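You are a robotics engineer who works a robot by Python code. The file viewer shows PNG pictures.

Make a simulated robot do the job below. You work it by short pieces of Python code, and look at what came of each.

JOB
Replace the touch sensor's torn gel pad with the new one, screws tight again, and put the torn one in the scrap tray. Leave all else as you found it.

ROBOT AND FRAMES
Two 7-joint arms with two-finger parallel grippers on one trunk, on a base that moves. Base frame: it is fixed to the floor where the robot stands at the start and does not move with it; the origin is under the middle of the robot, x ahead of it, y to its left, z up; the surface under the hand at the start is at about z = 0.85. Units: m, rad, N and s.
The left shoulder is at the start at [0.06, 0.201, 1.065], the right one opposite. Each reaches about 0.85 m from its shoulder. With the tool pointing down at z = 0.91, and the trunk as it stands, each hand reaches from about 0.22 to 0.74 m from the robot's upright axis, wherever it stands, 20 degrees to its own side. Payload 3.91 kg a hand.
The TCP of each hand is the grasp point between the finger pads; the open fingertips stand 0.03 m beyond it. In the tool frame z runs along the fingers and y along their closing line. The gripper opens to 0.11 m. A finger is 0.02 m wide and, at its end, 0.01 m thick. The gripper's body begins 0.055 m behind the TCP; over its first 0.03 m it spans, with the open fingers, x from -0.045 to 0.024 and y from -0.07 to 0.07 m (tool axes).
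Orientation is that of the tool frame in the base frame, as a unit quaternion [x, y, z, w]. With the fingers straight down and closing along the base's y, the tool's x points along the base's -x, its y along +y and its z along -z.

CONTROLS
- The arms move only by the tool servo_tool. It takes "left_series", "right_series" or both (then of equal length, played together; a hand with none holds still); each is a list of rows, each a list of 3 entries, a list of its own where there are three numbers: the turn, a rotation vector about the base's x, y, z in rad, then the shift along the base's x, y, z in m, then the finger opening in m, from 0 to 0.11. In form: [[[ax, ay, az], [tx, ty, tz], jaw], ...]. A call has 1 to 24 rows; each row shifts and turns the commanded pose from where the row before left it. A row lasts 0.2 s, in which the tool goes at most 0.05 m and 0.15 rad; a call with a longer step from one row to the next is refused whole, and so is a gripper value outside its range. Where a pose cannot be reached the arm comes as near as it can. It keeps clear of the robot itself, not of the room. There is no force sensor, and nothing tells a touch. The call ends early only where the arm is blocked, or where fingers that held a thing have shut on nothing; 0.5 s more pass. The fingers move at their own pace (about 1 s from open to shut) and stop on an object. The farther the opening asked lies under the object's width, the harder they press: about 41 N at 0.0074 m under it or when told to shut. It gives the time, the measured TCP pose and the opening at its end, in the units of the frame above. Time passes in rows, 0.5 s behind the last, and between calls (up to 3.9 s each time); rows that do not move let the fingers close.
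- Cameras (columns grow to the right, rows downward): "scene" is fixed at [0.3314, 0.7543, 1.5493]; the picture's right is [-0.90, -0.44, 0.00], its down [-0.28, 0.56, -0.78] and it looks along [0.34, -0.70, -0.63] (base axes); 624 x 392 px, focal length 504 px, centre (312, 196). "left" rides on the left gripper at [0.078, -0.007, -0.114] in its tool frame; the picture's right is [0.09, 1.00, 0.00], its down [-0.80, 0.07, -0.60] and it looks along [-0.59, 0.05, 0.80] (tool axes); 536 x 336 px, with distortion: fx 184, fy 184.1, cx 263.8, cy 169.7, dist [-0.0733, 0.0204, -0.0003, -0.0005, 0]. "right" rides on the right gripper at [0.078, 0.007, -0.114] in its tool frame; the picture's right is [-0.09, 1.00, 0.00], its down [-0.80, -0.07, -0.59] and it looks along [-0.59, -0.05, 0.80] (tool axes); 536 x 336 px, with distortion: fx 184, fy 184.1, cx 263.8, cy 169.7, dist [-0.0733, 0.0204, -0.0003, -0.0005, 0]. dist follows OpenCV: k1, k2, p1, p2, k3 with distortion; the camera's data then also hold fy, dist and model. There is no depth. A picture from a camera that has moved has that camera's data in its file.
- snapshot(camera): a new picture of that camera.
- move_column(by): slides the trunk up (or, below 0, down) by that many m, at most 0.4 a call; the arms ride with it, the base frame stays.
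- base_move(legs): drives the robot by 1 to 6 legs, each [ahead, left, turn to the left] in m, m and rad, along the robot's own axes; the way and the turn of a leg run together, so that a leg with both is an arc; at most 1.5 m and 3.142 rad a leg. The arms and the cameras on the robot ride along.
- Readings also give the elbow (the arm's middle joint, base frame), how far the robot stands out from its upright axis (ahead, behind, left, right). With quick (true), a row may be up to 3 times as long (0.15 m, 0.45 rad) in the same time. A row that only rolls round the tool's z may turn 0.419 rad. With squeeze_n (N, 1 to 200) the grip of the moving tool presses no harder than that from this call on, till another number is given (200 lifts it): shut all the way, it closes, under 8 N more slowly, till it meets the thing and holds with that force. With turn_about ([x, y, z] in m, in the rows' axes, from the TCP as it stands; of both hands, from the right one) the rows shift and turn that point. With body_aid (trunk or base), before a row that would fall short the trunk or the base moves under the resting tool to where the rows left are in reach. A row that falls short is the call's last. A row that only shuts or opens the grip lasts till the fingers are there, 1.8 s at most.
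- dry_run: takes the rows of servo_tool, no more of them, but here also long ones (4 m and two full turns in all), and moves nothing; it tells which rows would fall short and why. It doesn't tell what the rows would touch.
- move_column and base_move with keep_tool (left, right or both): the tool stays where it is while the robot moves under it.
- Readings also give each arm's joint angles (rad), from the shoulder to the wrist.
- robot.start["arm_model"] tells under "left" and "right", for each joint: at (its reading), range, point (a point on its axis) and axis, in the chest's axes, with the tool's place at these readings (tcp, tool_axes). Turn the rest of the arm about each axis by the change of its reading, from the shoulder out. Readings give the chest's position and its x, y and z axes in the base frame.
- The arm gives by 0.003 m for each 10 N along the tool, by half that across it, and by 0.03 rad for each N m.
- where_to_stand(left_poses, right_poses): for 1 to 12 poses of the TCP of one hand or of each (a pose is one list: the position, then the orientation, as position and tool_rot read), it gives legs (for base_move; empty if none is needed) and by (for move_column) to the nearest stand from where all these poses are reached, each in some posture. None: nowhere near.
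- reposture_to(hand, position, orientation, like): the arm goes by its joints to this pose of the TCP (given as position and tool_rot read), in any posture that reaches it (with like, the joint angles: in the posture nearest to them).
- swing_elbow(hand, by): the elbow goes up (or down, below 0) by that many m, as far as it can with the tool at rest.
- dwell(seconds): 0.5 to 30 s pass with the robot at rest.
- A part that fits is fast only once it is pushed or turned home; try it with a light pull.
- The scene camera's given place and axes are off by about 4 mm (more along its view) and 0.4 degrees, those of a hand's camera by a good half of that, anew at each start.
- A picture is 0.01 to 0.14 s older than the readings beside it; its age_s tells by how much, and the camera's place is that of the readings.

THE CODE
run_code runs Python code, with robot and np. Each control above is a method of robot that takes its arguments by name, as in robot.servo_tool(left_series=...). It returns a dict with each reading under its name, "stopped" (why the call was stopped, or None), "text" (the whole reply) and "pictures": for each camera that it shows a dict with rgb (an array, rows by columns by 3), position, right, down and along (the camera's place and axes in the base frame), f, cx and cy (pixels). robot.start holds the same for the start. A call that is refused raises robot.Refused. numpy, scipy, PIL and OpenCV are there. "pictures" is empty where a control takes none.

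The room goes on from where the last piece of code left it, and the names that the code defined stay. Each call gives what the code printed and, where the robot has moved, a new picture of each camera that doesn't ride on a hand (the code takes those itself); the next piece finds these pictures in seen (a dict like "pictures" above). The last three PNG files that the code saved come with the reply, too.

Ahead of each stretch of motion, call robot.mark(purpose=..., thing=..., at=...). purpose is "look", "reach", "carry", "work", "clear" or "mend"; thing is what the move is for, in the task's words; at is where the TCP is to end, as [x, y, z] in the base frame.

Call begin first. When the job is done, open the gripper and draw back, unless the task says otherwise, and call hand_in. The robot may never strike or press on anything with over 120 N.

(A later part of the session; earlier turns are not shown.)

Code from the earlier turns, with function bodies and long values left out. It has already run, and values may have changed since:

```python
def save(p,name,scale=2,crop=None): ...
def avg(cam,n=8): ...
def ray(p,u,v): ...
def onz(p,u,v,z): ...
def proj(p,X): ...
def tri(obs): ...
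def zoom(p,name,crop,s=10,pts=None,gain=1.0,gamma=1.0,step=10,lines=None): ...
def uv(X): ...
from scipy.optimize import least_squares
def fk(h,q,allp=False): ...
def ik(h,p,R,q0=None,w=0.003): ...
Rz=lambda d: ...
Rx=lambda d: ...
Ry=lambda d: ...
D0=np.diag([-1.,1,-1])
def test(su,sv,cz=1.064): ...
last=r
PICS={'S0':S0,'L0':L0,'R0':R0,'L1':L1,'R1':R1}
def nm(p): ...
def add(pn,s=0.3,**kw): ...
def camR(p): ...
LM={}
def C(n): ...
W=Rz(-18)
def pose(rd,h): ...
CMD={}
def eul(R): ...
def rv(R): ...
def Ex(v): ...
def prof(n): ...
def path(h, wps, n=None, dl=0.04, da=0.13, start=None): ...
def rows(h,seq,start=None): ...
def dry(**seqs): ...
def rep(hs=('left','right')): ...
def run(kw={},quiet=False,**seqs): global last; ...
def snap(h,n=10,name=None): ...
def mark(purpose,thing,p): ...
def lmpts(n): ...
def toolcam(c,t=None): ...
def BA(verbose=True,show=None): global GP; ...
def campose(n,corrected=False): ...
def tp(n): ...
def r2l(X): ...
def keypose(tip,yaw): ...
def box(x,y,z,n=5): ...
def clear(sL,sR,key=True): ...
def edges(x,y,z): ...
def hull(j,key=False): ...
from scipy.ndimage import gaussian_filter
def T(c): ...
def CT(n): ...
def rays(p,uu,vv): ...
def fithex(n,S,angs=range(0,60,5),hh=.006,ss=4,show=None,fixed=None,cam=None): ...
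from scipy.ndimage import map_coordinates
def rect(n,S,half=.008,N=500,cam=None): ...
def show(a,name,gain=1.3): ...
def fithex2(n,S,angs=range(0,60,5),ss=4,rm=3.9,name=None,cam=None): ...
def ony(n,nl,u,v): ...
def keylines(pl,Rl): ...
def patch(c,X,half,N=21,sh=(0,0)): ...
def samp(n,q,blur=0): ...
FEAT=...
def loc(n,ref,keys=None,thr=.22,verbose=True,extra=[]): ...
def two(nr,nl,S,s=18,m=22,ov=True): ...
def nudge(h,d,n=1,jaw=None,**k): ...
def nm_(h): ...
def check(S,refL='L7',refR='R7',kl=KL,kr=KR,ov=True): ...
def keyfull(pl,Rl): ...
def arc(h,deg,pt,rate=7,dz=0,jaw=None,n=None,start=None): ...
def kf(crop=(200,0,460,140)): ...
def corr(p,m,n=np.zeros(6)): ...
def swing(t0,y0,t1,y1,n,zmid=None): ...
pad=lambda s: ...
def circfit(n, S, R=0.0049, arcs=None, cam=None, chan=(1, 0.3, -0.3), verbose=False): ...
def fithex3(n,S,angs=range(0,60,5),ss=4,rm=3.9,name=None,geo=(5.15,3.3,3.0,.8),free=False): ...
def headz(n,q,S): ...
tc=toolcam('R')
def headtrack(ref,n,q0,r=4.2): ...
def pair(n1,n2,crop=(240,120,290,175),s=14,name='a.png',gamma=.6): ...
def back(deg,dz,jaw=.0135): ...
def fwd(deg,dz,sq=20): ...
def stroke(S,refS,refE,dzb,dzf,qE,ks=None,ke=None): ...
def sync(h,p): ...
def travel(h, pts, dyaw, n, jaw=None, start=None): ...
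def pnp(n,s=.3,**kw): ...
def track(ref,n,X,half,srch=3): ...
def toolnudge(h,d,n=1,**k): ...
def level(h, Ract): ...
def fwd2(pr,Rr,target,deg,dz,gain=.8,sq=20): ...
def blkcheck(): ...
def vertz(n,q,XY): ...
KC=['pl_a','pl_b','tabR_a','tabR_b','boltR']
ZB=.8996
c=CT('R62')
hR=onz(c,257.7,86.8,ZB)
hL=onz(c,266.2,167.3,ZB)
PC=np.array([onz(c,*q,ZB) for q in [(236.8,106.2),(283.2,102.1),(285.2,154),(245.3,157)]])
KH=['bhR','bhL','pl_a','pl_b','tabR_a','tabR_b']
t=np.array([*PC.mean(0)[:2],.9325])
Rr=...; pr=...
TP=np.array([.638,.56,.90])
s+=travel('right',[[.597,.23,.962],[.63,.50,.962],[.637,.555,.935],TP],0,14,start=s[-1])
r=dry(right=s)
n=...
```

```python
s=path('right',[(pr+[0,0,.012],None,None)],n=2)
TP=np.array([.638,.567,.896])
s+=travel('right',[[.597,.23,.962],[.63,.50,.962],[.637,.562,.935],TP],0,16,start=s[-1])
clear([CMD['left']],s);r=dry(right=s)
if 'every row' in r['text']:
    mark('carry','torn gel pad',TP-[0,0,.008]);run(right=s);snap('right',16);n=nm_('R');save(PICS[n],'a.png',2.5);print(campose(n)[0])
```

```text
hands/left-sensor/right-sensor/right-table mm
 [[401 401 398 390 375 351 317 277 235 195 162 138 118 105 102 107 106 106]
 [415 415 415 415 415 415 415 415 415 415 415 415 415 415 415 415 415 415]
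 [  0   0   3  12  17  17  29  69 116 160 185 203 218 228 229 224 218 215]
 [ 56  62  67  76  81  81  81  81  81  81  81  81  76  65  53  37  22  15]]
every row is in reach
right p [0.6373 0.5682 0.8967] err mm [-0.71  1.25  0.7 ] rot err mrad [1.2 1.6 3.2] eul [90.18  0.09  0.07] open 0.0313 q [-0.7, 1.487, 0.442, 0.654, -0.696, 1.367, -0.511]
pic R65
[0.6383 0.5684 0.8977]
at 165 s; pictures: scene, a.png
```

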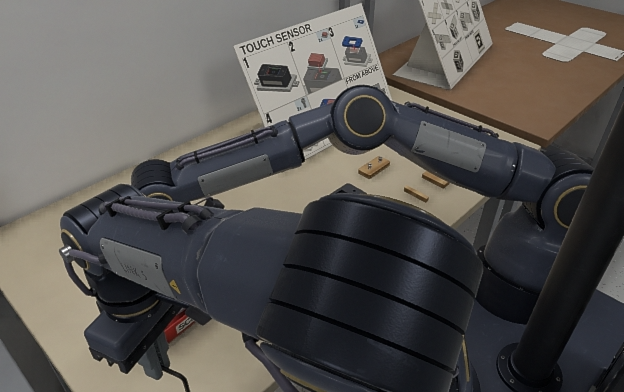

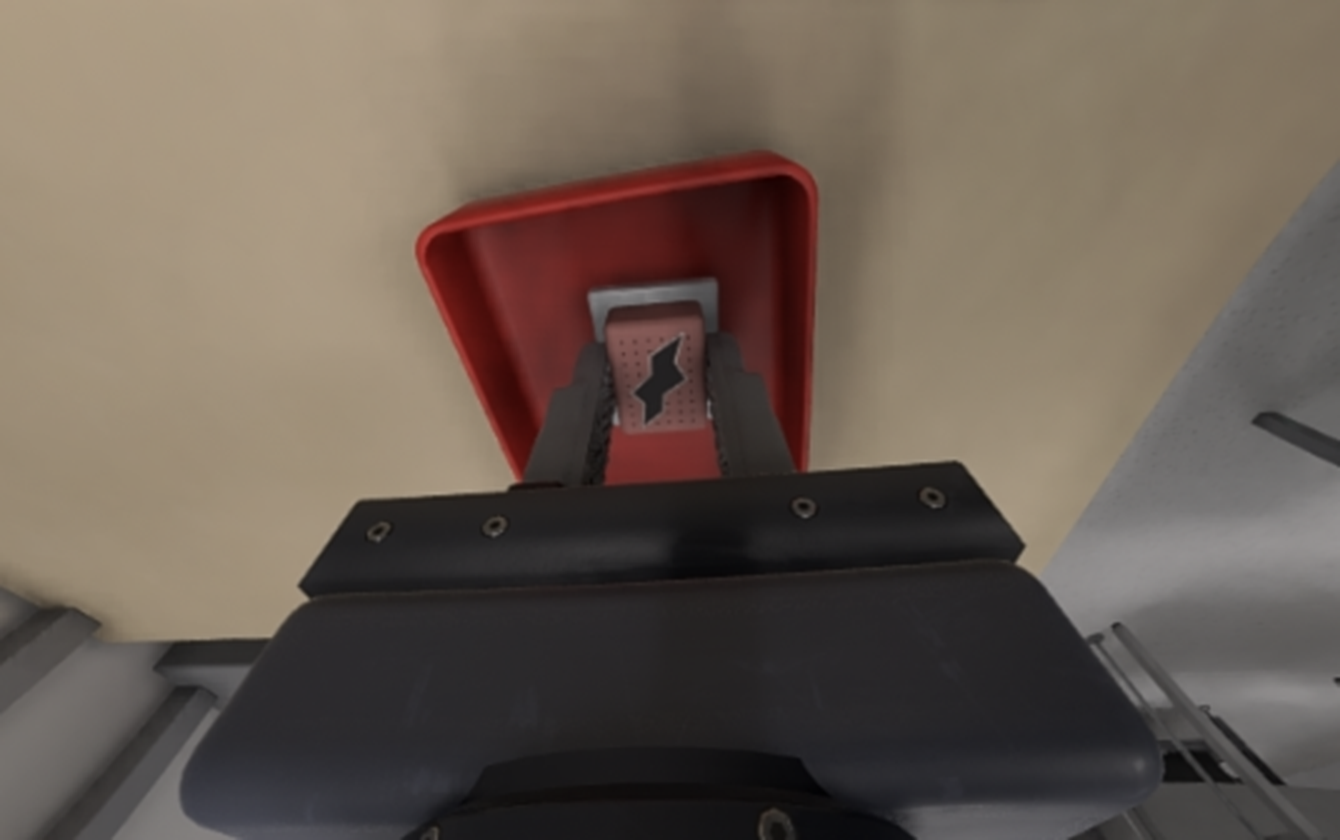

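```python
nudge('right',[0,0,-8.5],n=2);p,R,_=CMD['right']
mark('clear','torn gel pad',p+[0,0,.05]);run(right=[[p,R,.046]]);snap('right');n0=nm_('R')
NP=np.mean([uv(LM[k]) for k in('pad_a','pad_b','pad_c','pad_d')],0);print(NP)
sync('right',pose(last,'right')[0]);p,R,_=CMD['right']
s=[[p+[0,0,.018],R,.046]]
s+=travel('right',[[.636,.56,.937],[.60,.49,.947],[NP[0]+.003,NP[1]+.007,.934],[NP[0],NP[1],.917]],0,9,start=s[-1]);print(np.array([q[0] for q in s]))
mark('reach','new gel pad',[NP[0],NP[1],.892]);run(right=s);snap('right',16);n=nm_('R')
pair('R65',n0,(210,90,310,195),6,'b.png')
zoom(PICS[n],'a.png',(200,75,330,195),10,gamma=.8,pts=lmpts(n))
```

```text
right p [0.6382 0.5673 0.891 ] err mm [0.23 0.29 3.5 ] rot err mrad [2.4 3.2 3.2] eul [90.18  0.19  0.13] open 0.0313 q [-0.696, 1.497, 0.438, 0.653, -0.696, 1.356, -0.513]
right p [0.6373 0.567  0.8894] err mm [-0.72 -0.02  1.9 ] rot err mrad [2.8 0.4 3.2] eul [90.18  0.03  0.16] open 0.0452 q [-0.695, 1.496, 0.438, 0.66, -0.698, 1.351, -0.51]
pic R67
[0.5534 0.4073 0.8754]
[[0.6373 0.567  0.9074]
 [0.6372 0.5664 0.9174]
 [0.6364 0.5619 0.9344]
 [0.6292 0.5446 0.9422]
 [0.6108 0.5099 0.9463]
 [0.5925 0.4767 0.9466]
 [0.5715 0.4409 0.9423]
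 [0.557  0.4156 0.9349]
 [0.5539 0.4085 0.9242]
 [0.5534 0.4073 0.917 ]]
right p [0.5528 0.408  0.9157] err mm [-0.62  0.72 -1.3 ] rot err mrad [0.7 4.4 3.2] eul [90.18  0.25  0.04] open 0.0454 q [-0.452, 0.967, 0.44, 1.634, -0.738, 1.009, -0.281]
pic R68
at 169 s; pictures: scene, b.png, a.png
```

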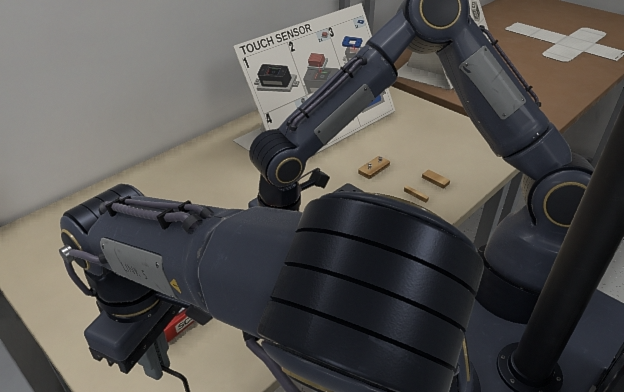

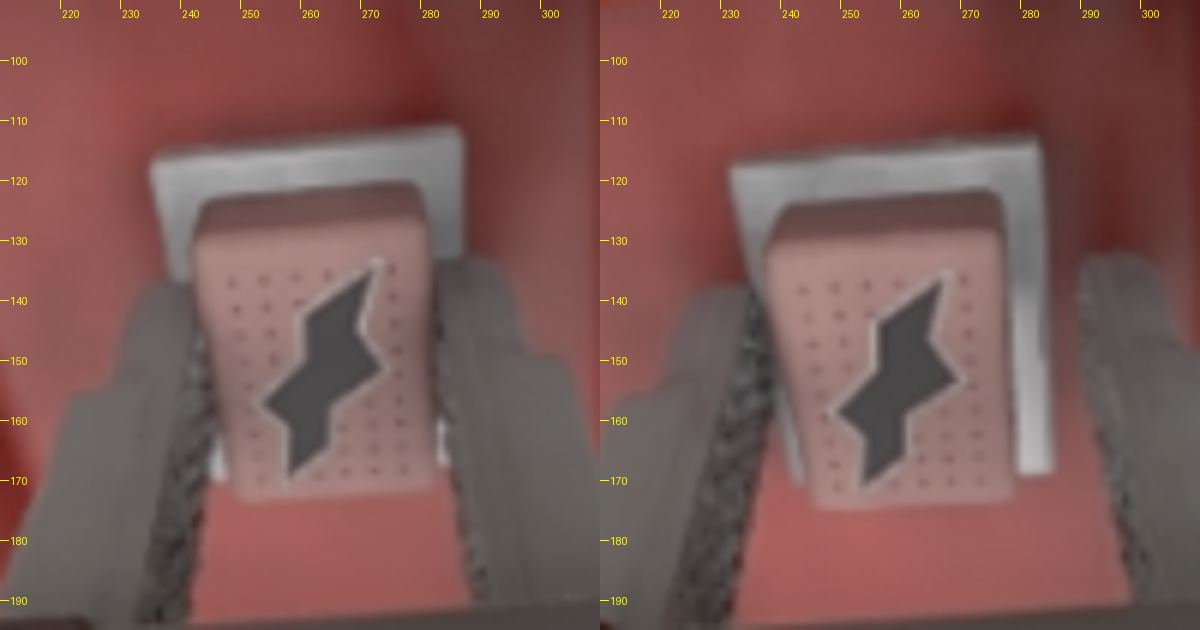

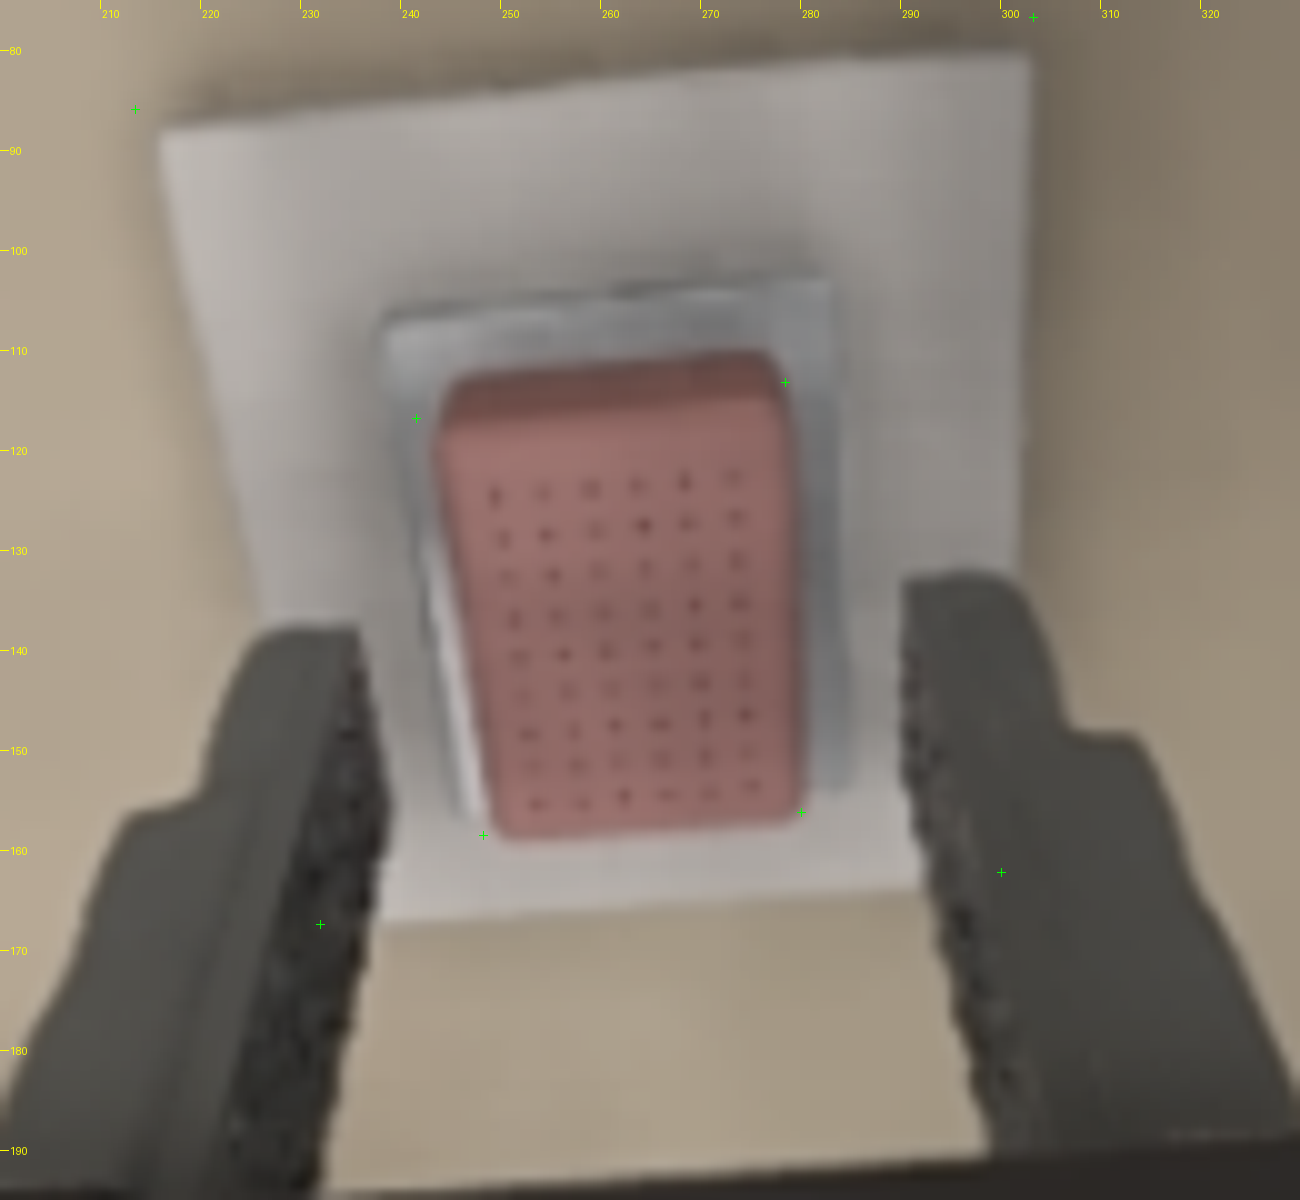

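```python
snap('left');save(PICS[nm_('L')],'b.png',2)
def dots(n,guess):
    g=PICS[n]['rgb']@[.3,.59,.11];g=gaussian_filter(g,2)-gaussian_filter(g,.6);o=[]
    for u,v in guess:
        uu,vv=np.meshgrid(u+np.arange(-1.5,1.51,.1),v+np.arange(-1.5,1.51,.1));I=map_coordinates(g,[vv-.5,uu-.5],order=3);i=np.unravel_index(I.argmax(),I.shape);o.append((uu[i],vv[i],I[i]))
    return np.array(o)
GR=np.array([[.004*(4-i),.004*(j-2.5),0] for i in range(9) for j in range(6)])
def padfit(n,corners,sel=None,z0=None):
    idx=[0,5,53,48];G=GR*[PS[0],PS[1],1]
    def mod(x,G): return proj(tc,(G@Ex(x[3:6]).T)+x[:3])
    x=least_squares(lambda x:np.r_[(mod(x,G[idx])-corners).ravel(),x[3:5]*300],[0,0,.03,0,0,0]).x
    sel=np.arange(54) if sel is None else sel
    D=dots(n,mod(x,G[sel]));s=least_squares(lambda x:np.r_[(mod(x,G[sel])-D[:,:2]).ravel(),x[3:5]*100],x,loss='soft_l1',f_scale=.2)
    print(n,'pad top in tool mm',np.round(s.x[:3]*1e3,2),'deg',np.round(np.degrees(s.x[3:]),2),'rms %.2f'%np.sqrt(np.mean(s.fun**2)));return s.x
c62=np.array([(248.7,123.7),(272.7,121.5),(274.6,152.8),(253.3,154.4)]);X=np.array([onz(tc,*q,.0390) for q in c62]);print(X)
PS=[(X[0,0]+X[1,0]-X[2,0]-X[3,0])/2/.032,(X[1,1]+X[2,1]-X[0,1]-X[3,1])/2/.02];print(PS)
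OLD=np.array([0,1,2,6,7,12,13,18,19,36,42,48,5,11,17,23,29,35,41,47,53,52,46,40,51])
x62=padfit('R62',c62,OLD);x64=padfit('R64',np.array([(248.6,137),(275.2,134.8),(276.5,166.9),(253.2,168.6)]),OLD)
x68=padfit('R68',np.array([(249.6,124.5),(273.5,122.7),(275.1,153.6),(253.9,155.4)]))
```

```text
pic L68
[[ 0.0172 -0.0117  0.039 ]
 [ 0.0174  0.0094  0.039 ]
 [-0.0145  0.0093  0.039 ]
 [-0.0145 -0.0115  0.039 ]]
[np.float64(0.9943298208787815), np.float64(1.0479404275647184)]
R62 pad top in tool mm [ 1.02 -1.12 39.35] deg [-0.02 -0.01 -0.16] rms 0.12
R64 pad top in tool mm [-0.81 -0.02 16.63] deg [-0.02 -0.03  0.07] rms 0.10
R68 pad top in tool mm [ 0.42 -0.6  38.66] deg [-0.   -0.06  0.14] rms 0.15
at 169 s; pictures: b.png
```

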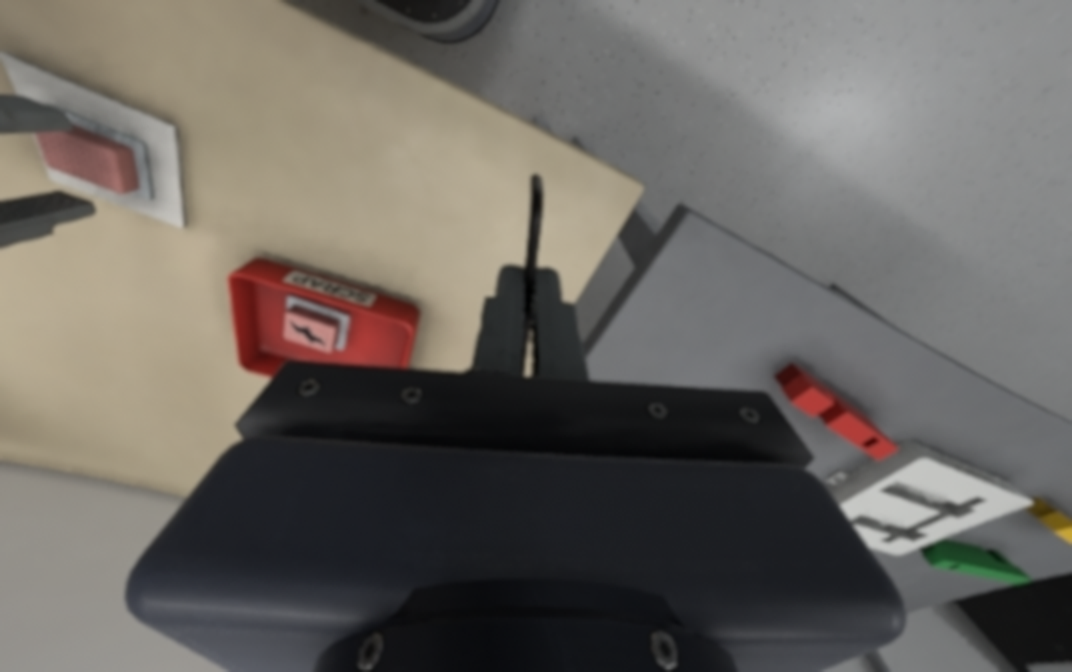

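```python
sync('right',pose(last,'right')[0])
p,R,_=CMD['right'];t=p+R@[.0004,-.0006,.0185]
run(right=path('right',[(t,None,.042)],n=4));snap('right');n=nm_('R')
def padtrack(n,x0):
    G=GR*[PS[0],PS[1],1];g=PICS[n]['rgb']@[.3,.59,.11];g=gaussian_filter(g,2)-gaussian_filter(g,.7)
    best=max((map_coordinates(g,(proj(tc,G@Ex(x0[3:]).T+x0[:3]+np.array([a,b,c])*1e-3)-.5).T[::-1],order=1).sum(),a,b,c) for a in np.arange(-2,2.1,.4) for b in np.arange(-1.6,1.7,.4) for c in np.arange(-3,3.1,1))
    return padfit(n,proj(tc,G[[0,5,53,48]]@Ex(x0[3:]).T+x0[:3]+np.array(best[1:])*1e-3))
x=padtrack(n,np.r_[0,0,.020,0,0,0])
if abs(x[1])<.0015 and .017<x[2]<.022:
    p,R,_=CMD['right'];run(right=[[p,R,.02]],kw=dict(squeeze_n=10));snap('right',16);n=nm_('R');x=padtrack(n,np.r_[x[0],0,x[2],0,0,0])
zoom(PICS[n],'a.png',(210,90,310,195),8,gamma=.8,pts=proj(tc,GR*[PS[0],PS[1],1]@Ex(x[3:]).T+x[:3]))
```

```text
right p [0.5547 0.4076 0.8976] err mm [ 1.33 -0.03  0.4 ] rot err mrad [0.7 4.4 3.2] eul [90.18  0.25  0.04] open 0.0427 q [-0.449, 0.998, 0.419, 1.639, -0.759, 0.97, -0.274]
pic R69
R69 pad top in tool mm [-0.81  1.13 20.37] deg [-0.   -0.09  0.15] rms 0.31
right p [0.5551 0.408  0.898 ] err mm [1.71 0.41 0.8 ] rot err mrad [-0.4  2.8  3.2] eul [90.18  0.16 -0.03] open 0.0315 q [-0.449, 0.998, 0.419, 1.637, -0.759, 0.97, -0.274]
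pic R70
R70 pad top in tool mm [-0.6   0.02 21.07] deg [-0.01 -0.1  -0.13] rms 0.35
at 172 s; pictures: scene, a.png
```

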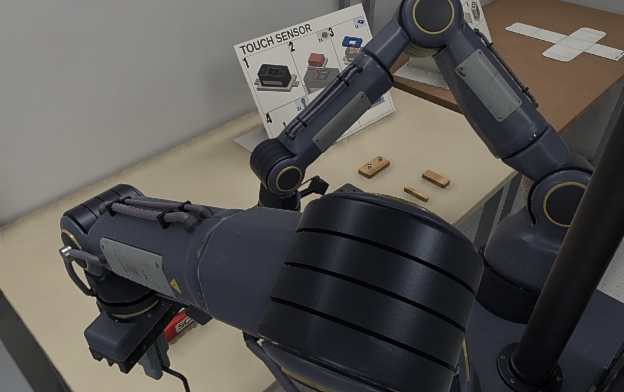

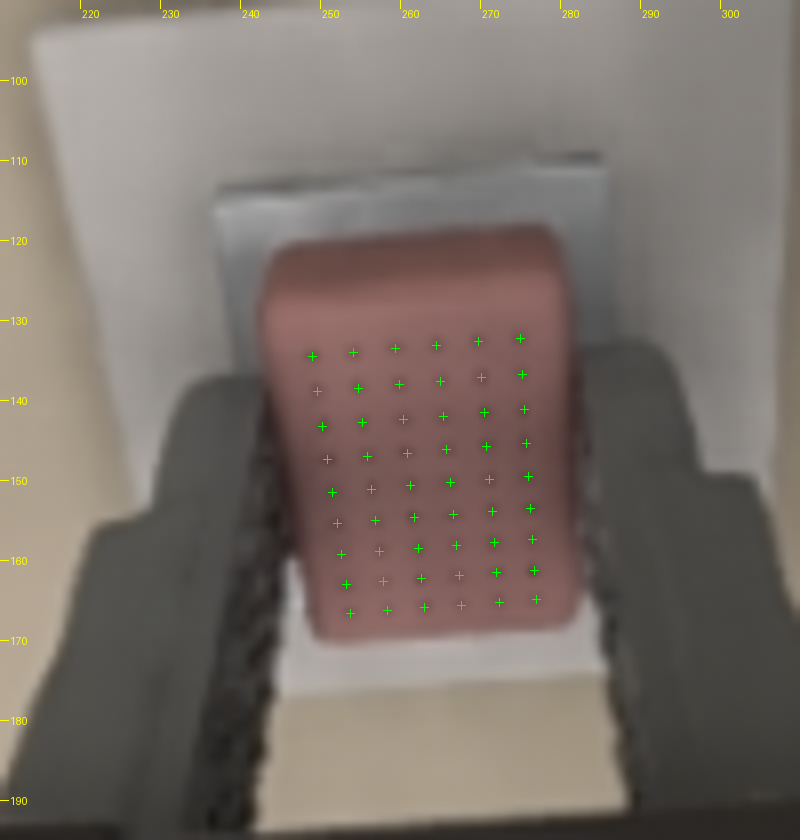

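```python
xN=x.copy();sync('right',pose(last,'right')[0]+[0,-.001,0]);p,R,_=CMD['right']
RC=np.array([.5932,.2069,.9144])
tN=np.array([.5932,.2063,.9354])
s=path('right',[(p+[0,0,.014],None,None)],n=2)
s+=travel('right',[[.557,.39,.945],[.572,.31,.966],[.591,.22,.963],tN+[0,0,.011]],0,11,start=s[-1]);print(np.array([q[0] for q in s]))
mark('carry','new gel pad',tN);run(right=s);snap('right',16);n=nm_('R')
def padcheck(n):
    pr,Rr=loc(n,'R62',KH);x=padtrack(n,xN);c=pr+Rr@x[:3];e=(c-RC)*1e3;print('pad-seat mm',np.round(e,2),'with first fit',np.round((pr+Rr@xN[:3]-RC)*1e3,2),'yaw',eul(Rr@Ex(x[3:]))[0]-90)
    zoom(PICS[n],'a.png',(215,70,305,195),10,gamma=.55);return pr,Rr,(pr+Rr@xN[:3]-RC)*1e3
pr,Rr,e=padcheck(n)
```

```text
[[0.5551 0.407  0.905 ]
 [0.5551 0.407  0.912 ]
 [0.5552 0.4055 0.9198]
 [0.5559 0.3989 0.9347]
 [0.5576 0.3854 0.948 ]
 [0.562  0.361  0.9578]
 [0.568  0.33   0.9645]
 [0.574  0.3002 0.966 ]
 [0.581  0.2673 0.9655]
 [0.5877 0.2366 0.9644]
 [0.5915 0.2171 0.962 ]
 [0.5929 0.2087 0.9522]
 [0.5932 0.2063 0.9464]]
right p [0.594  0.2056 0.946 ] err mm [ 0.83 -0.67 -0.4 ] rot err mrad [2.4 3.2 3.2] eul [90.18  0.19  0.13] open 0.0315 q [0.028, 0.616, 0.466, 1.868, -0.717, 0.993, -0.71]
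pic R71
R71 nz [-0.47 -1.18 -0.42 -0.71 -0.01 -0.2 ] bhR(0.05,0.02|0.10) bhL(-0.01,-0.11|0.20) pl_a(-0.15,-0.08|0.09) pl_b(-0.00,-0.06|0.14) tabR_a(-0.01,0.07|0.08) tabR_b(0.07,0.02|0.09)
 tool [0.5937 0.2042 0.9459] [90.22  0.32  0.14] minus cmd [ 0.49 -2.06 -0.52] minus reading [-0.34 -1.39 -0.12]
R71 pad top in tool mm [-0.96 -0.02 21.75] deg [ 0.01 -0.05 -0.08] rms 0.14
pad-seat mm [ 0.39 -1.65  9.73] with first fit [ 0.35 -2.01 10.41] yaw 0.3004831538627002
at 175 s; pictures: scene, a.png
```

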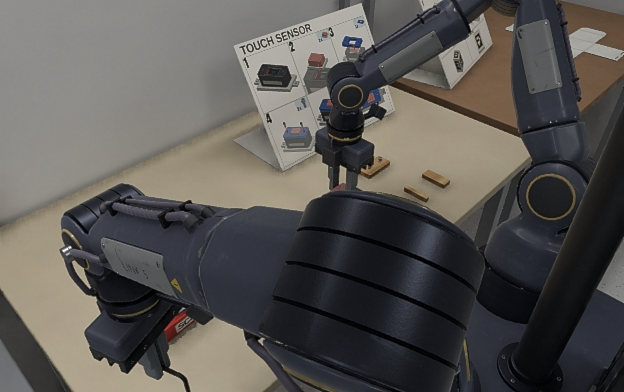

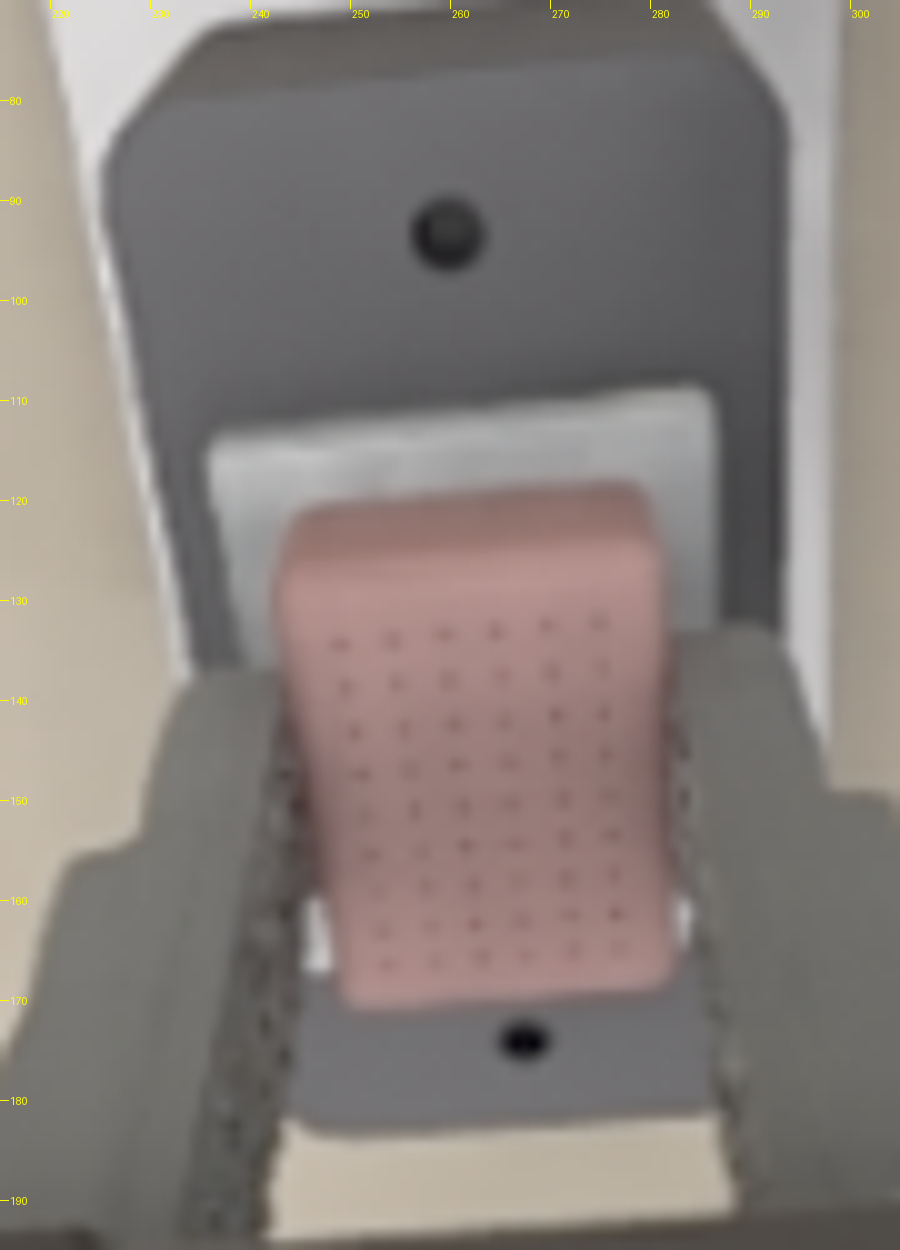

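```python
xN=np.array([-.0009,0,.0216,0,0,np.radians(-.08)])
def servo(pr,Rr,pt,e,dz,n=2,gain=.9,yaw=90):
    # move the tool point pt by -e in the plane and dz in height, levelling the tool
    sync('right',pr);CMD['right'][1]=Rr;R=Rz(yaw)@D0;R=Ex(.8*rv(R@Rr.T))@Rr
    c=pr+Rr@pt+np.array([-gain*e[0],-gain*e[1],dz])*1e-3
    run(right=path('right',[(c-R@pt,R,None)],n=n))
servo(pr,Rr,xN[:3],[.39,-1.7],-4.8);snap('right',16);pr,Rr,e=padcheck(nm_('R'))
```

```text
right p [0.5921 0.2074 0.942 ] err mm [-1.16  1.6   0.92] rot err mrad [ 2.  -7.9  2.4] eul [90.18 -0.39  0.14] open 0.0315 q [0.019, 0.621, 0.461, 1.881, -0.735, 0.972, -0.688]
pic R72
R72 nz [-1.9  -2.47 -0.01 -0.49  0.93 -0.59] bhR(-0.07,0.04|0.15) bhL(-0.02,-0.02|0.10) pl_a(-0.02,-0.03|0.09) pl_b(0.05,-0.04|0.15) tabR_a(-0.01,0.02|0.07) tabR_b(0.06,0.00|0.08)
 tool [0.5926 0.2065 0.9415] [90.18 -0.35  0.15] minus cmd [-0.62  0.72  0.41] minus reading [ 0.54 -0.89 -0.51]
R72 pad top in tool mm [-0.95 -0.02 21.75] deg [ 0.01 -0.05 -0.06] rms 0.14
pad-seat mm [-0.43  0.64  5.34] with first fit [-0.45  0.59  5.49] yaw 0.24751952471885375
at 175 s; pictures: scene, a.png
```

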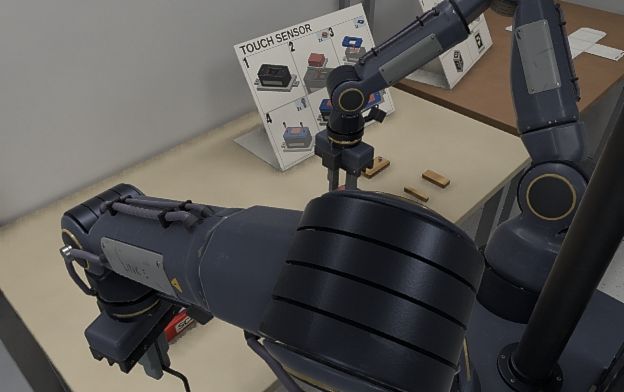

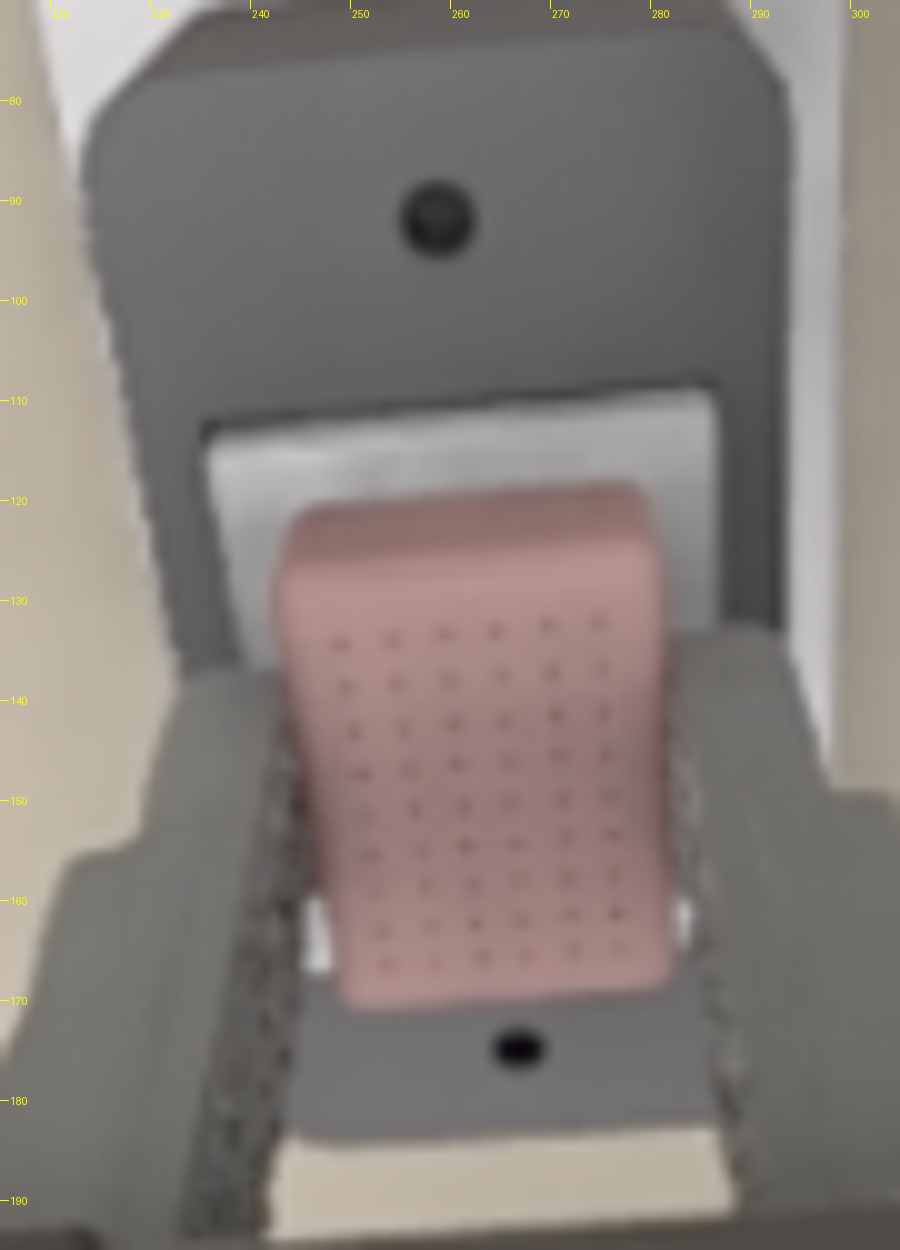

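```python
nudge('right',[.25,-.35,-3.0],n=2);snap('right',16);pr,Rr,e=padcheck(nm_('R'))
```

```text
right p [0.5928 0.2078 0.9389] err mm [-0.68  2.3   0.82] rot err mrad [-0.8 -8.3  2.4] eul [90.18 -0.41 -0.02] open 0.0315 q [0.021, 0.625, 0.457, 1.883, -0.738, 0.967, -0.686]
pic R73
R73 nz [-1.74 -1.69 -0.69 -0.5   0.32  0.31] bhR(-0.02,0.00|0.10) bhL(0.03,-0.01|0.07) pl_a(-0.04,-0.08|0.12) pl_b(-0.02,-0.03|0.11) tabR_a(-0.01,0.05|0.07) tabR_b(0.05,-0.00|0.09)
 tool [0.5928 0.2063 0.9395] [90.15 -0.4   0.08] minus cmd [-0.73  0.88  1.43] minus reading [-0.06 -1.42  0.61]
R73 pad top in tool mm [-0.95 -0.02 21.76] deg [ 0.   -0.05 -0.04] rms 0.14
pad-seat mm [-0.27  0.42  3.35] with first fit [-0.29  0.37  3.51] yaw 0.18587393034579236
at 176 s; pictures: scene, a.png
```

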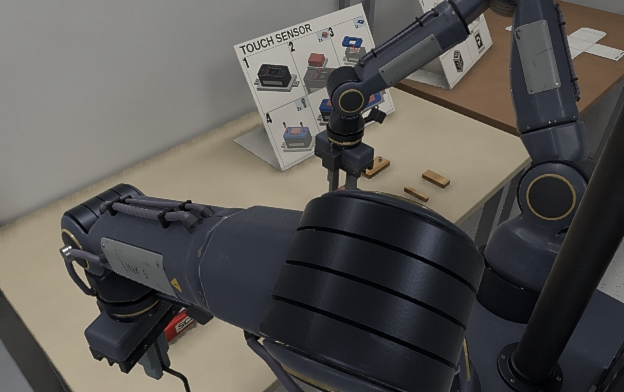

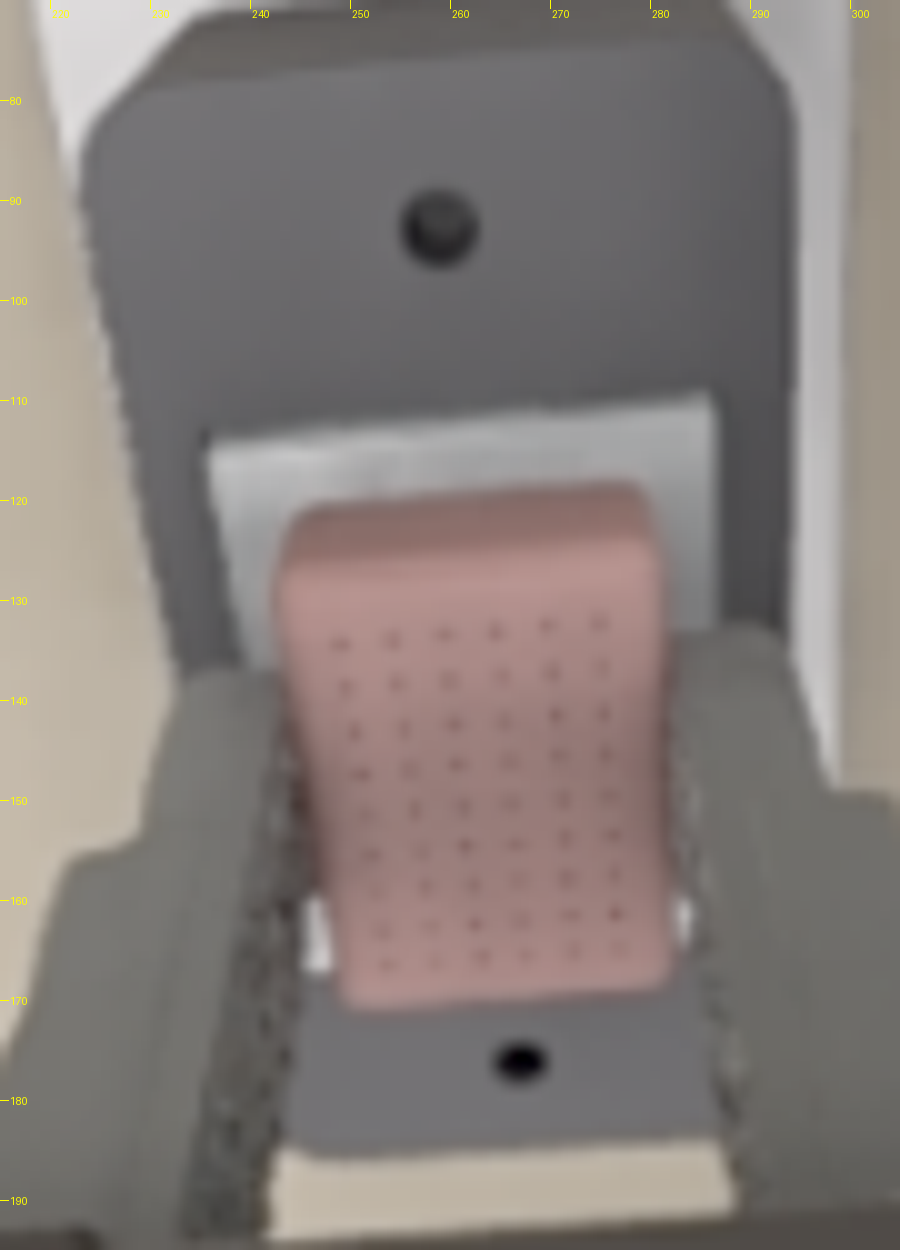

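```python
nudge('right',[0.05,-.25,-1.8],n=1);snap('right',12);pr,Rr,e=padcheck(nm_('R'))
if e[2]<2.4:
    nudge('right',[0,0,-e[2]-.6],n=1);snap('right',16);pr,Rr,e=padcheck(nm_('R'))
```

```text
right p [0.5929 0.2064 0.938 ] err mm [-0.61  1.22  1.72] rot err mrad [ 0.8 -9.5  2.4] eul [90.18 -0.48  0.08] open 0.0315 q [0.021, 0.627, 0.456, 1.885, -0.742, 0.962, -0.684]
pic R74
R74 nz [-1.56 -2.24 -1.19 -0.3   0.41  0.2 ] bhR(-0.03,-0.01|0.10) bhL(0.02,-0.01|0.09) pl_a(-0.05,-0.06|0.11) pl_b(-0.01,-0.05|0.11) tabR_a(0.01,0.06|0.04) tabR_b(0.03,-0.02|0.09)
 tool [0.5925 0.2063 0.9381] [90.13 -0.45  0.11] minus cmd [-1.09  1.1   1.87] minus reading [-0.47 -0.11  0.15]
R74 pad top in tool mm [-0.96 -0.03 21.78] deg [ 0.01 -0.05 -0.03] rms 0.15
pad-seat mm [-0.55  0.42  1.97] with first fit [-0.58  0.36  2.15] yaw 0.1642174499621234
right p [0.5921 0.2071 0.9363] err mm [-1.46  1.89  2.77] rot err mrad [ 3.2 -6.3  2.4] eul [90.18 -0.29  0.21] open 0.0315 q [0.021, 0.632, 0.452, 1.885, -0.745, 0.958, -0.682]
pic R75
R75 nz [-0.72 -1.89  0.7  -0.37  0.7  -1.35] bhR(-0.04,0.02|0.10) bhL(-0.01,-0.01|0.08) pl_a(-0.06,-0.14|0.12) pl_b(0.08,-0.00|0.10) tabR_a(0.00,0.01|0.06) tabR_b(0.02,0.04|0.08)
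 tool [0.5925 0.2062 0.936 ] [90.13 -0.33  0.16] minus cmd [-1.01  1.04  2.47] minus reading [ 0.45 -0.85 -0.3 ]
R75 pad top in tool mm [-0.92 -0.03 21.69] deg [ 0.   -0.06 -0.05] rms 0.15
pad-seat mm [-0.52  0.32 -0.09] with first fit [-0.55  0.31 -0.  ] yaw 0.1794014553231591
at 177 s; pictures: scene, a.png
```

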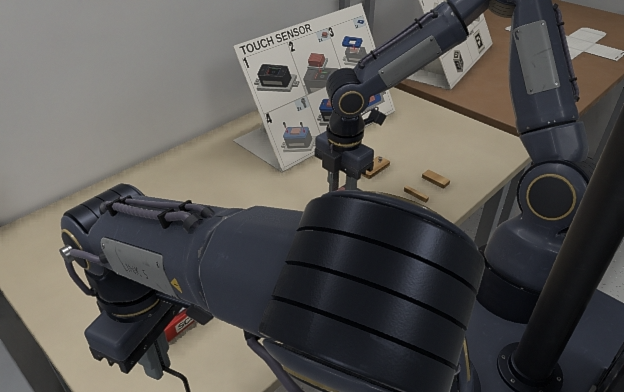

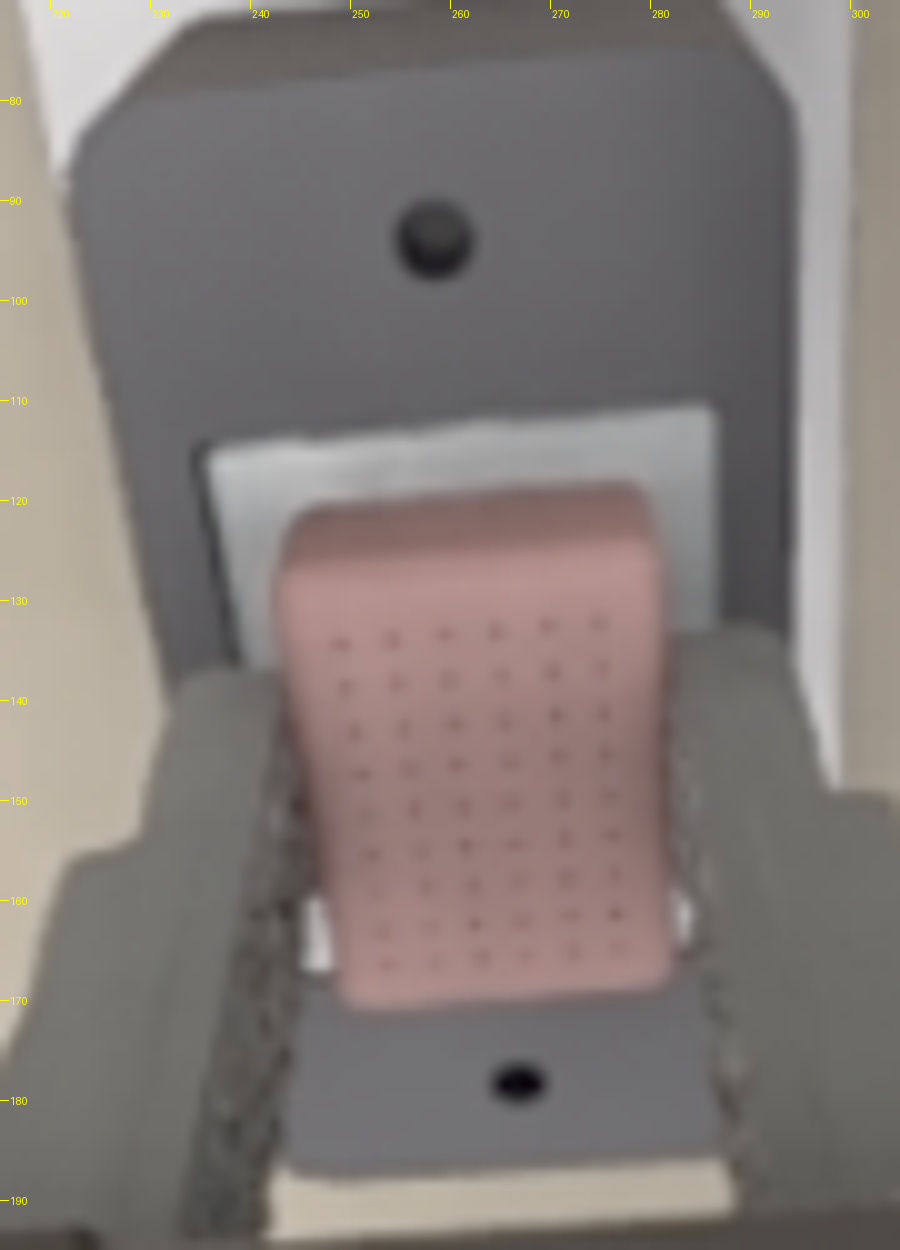

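```python
p,R,_=CMD['right'];mark('clear','new gel pad',p+[0,0,.025]);run(right=[[p,R,.046]]);snap('right',12);pr,Rr,e=padcheck(nm_('R'));nP=nm_('R')
def blob(n,q,r=6,ch=2):
    # centre of a dark hole in the blue cover
    q=np.array(q,float)
    for i in range(5):
        g=np.arange(-r,r+.01,.25);a,b=np.meshgrid(g,g);m=a*a+b*b<=r*r;P_=np.stack([q[0]+a[m],q[1]+b[m]],1);I=samp(n,P_-.5)@[.3,.59,.11] if ch is None else samp(n,P_-.5)[:,ch]
        ring=(a*a+b*b)[m]>(r-1)**2;A=np.c_[a[m],b[m],np.ones(m.sum())];bg=A@np.linalg.lstsq(A[ring],I[ring],rcond=None)[0];d=bg-I;mx=np.percentile(d,85)
        w=np.clip((d/mx-.25)/.4,0,1);q=(P_*w[:,None]).sum(0)/w.sum()
    return q
def coverfit(n,qa,qb):
    qa=blob(n,qa,6.5);qb=blob(n,qb,4.5)
    from scipy.optimize import brentq
    z=brentq(lambda z:np.linalg.norm(onz(tc,*qa,z)-onz(tc,*qb,z))-.0858,0,.15);A,B=onz(tc,*qa,z),onz(tc,*qb,z)
    print(n,np.round(qa,2),np.round(qb,2),'cover centre in tool',np.round((A+B)*500,2),'angle %.2f'%np.degrees(np.arctan2(A[1]-B[1],A[0]-B[0])));return A,B
A57,B57=coverfit('R57',(258.7,97.4),(267.4,186.2));coverfit('R55',(259.8,88.5),(268,172.4));A,B=coverfit('R61',(258.7,96.7),(267.4,185.2))
p61,R61=tp('R61');CT_=p61+R61@(A+B)/2;print(CT_,tp('R57')[0]+tp('R57')[1]@(A57+B57)/2)
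sync('right',pr);level('right',Rr)
s=[[pr+[0,0,.014],Rz(90)@D0,.046]]
s+=travel('right',[[.58,.2065,.962],[.52,.2065,.958],[CT_[0]+.002,CT_[1],.93],[CT_[0],CT_[1],.897]],0,9,jaw=.072,start=s[-1])
clear([CMD['left']],s)
mark('reach','cover',[CT_[0],CT_[1],.882]);run(right=s);snap('right',12);n=nm_('R');pr,Rr=loc(n,'R59',KC+['bhR'])
qa,qb=proj(CT(n),[p61+R61@A,p61+R61@B]);A,B=coverfit(n,qa,qb);print(pr+Rr@(A+B)/2)
zoom(PICS[n],'b.png',(30,10,330,215),4,gamma=.6,step=20)
```

```text
right p [0.592  0.2068 0.9346] err mm [-1.59  1.63  1.07] rot err mrad [-0.  -3.9  2.4] eul [90.18 -0.16  0.03] open 0.0464 q [0.021, 0.635, 0.45, 1.885, -0.747, 0.956, -0.681]
pic R76
R76 nz [-1.01 -2.1  -0.84 -0.49  0.52  0.39] bhR(-0.07,0.01|0.11) bhL(0.05,-0.03|0.08) pl_a(-0.05,-0.08|0.11) pl_b(0.03,-0.01|0.11) tabR_a(0.03,0.15|0.08) tabR_b(0.00,-0.06|0.09)
 tool [0.5927 0.2057 0.9343] [90.04 -0.31  0.15] minus cmd [-0.88  0.49  0.81] minus reading [ 0.71 -1.14 -0.26]
R76 pad top in tool mm [-1.32 -0.07 19.83] deg [-0.02 -0.06  0.01] rms 0.13
pad-seat mm [-0.36  0.17  0.11] with first fit [-0.42 -0.24 -1.66] yaw 0.037221305228726465
R57 [258.66  97.55] [267.42 186.31] cover centre in tool [ 0.02  0.01 22.99] angle 0.22
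R55 [259.74  88.56] [267.95 172.46] cover centre in tool [ 1.79  0.83 43.29] angle -0.07
R61 [258.62  96.92] [267.36 185.36] cover centre in tool [ 0.13 -0.03 24.31] angle 0.21
[0.4861 0.2063 0.8589] [0.5934 0.2062 0.9089]
hands/left-sensor/right-sensor/right-table mm
 [[401 399 396 391 386 384 384 386 389 389]
 [415 415 415 415 415 415 415 415 415 415]
 [  3   9  17  16  14   9  19  23  24  24]
 [ 67  73  81  80  78  73  57  39  24  16]]
right p [0.4868 0.2081 0.8977] err mm [0.67 1.87 0.7 ] rot err mrad [-6.5  4.7  3.2] eul [90.18  0.27 -0.37] open 0.0721 q [-0.075, 0.565, 0.391, 2.255, -0.866, 0.723, -0.386]
pic R77
R77 nz [-0.45 -2.73  0.11  0.5   0.2   0.89] pl_a(0.07,0.24|0.21) pl_b(0.03,-0.15|0.09) tabR_a(-0.02,0.11|0.10) tabR_b(0.04,-0.03|0.10) bhR(-0.09,-0.02|0.10)
 tool [0.4871 0.2082 0.8963] [90.18  0.21 -0.28] minus cmd [ 0.95  1.91 -0.66] minus reading [ 0.28  0.04 -1.36]
R77 [259.75  90.32] [267.81 175.86] cover centre in tool [ 1.71  0.75 37.52] angle 0.18
[0.4862 0.2063 0.8588]
at 180 s; pictures: scene, a.png, b.png
```

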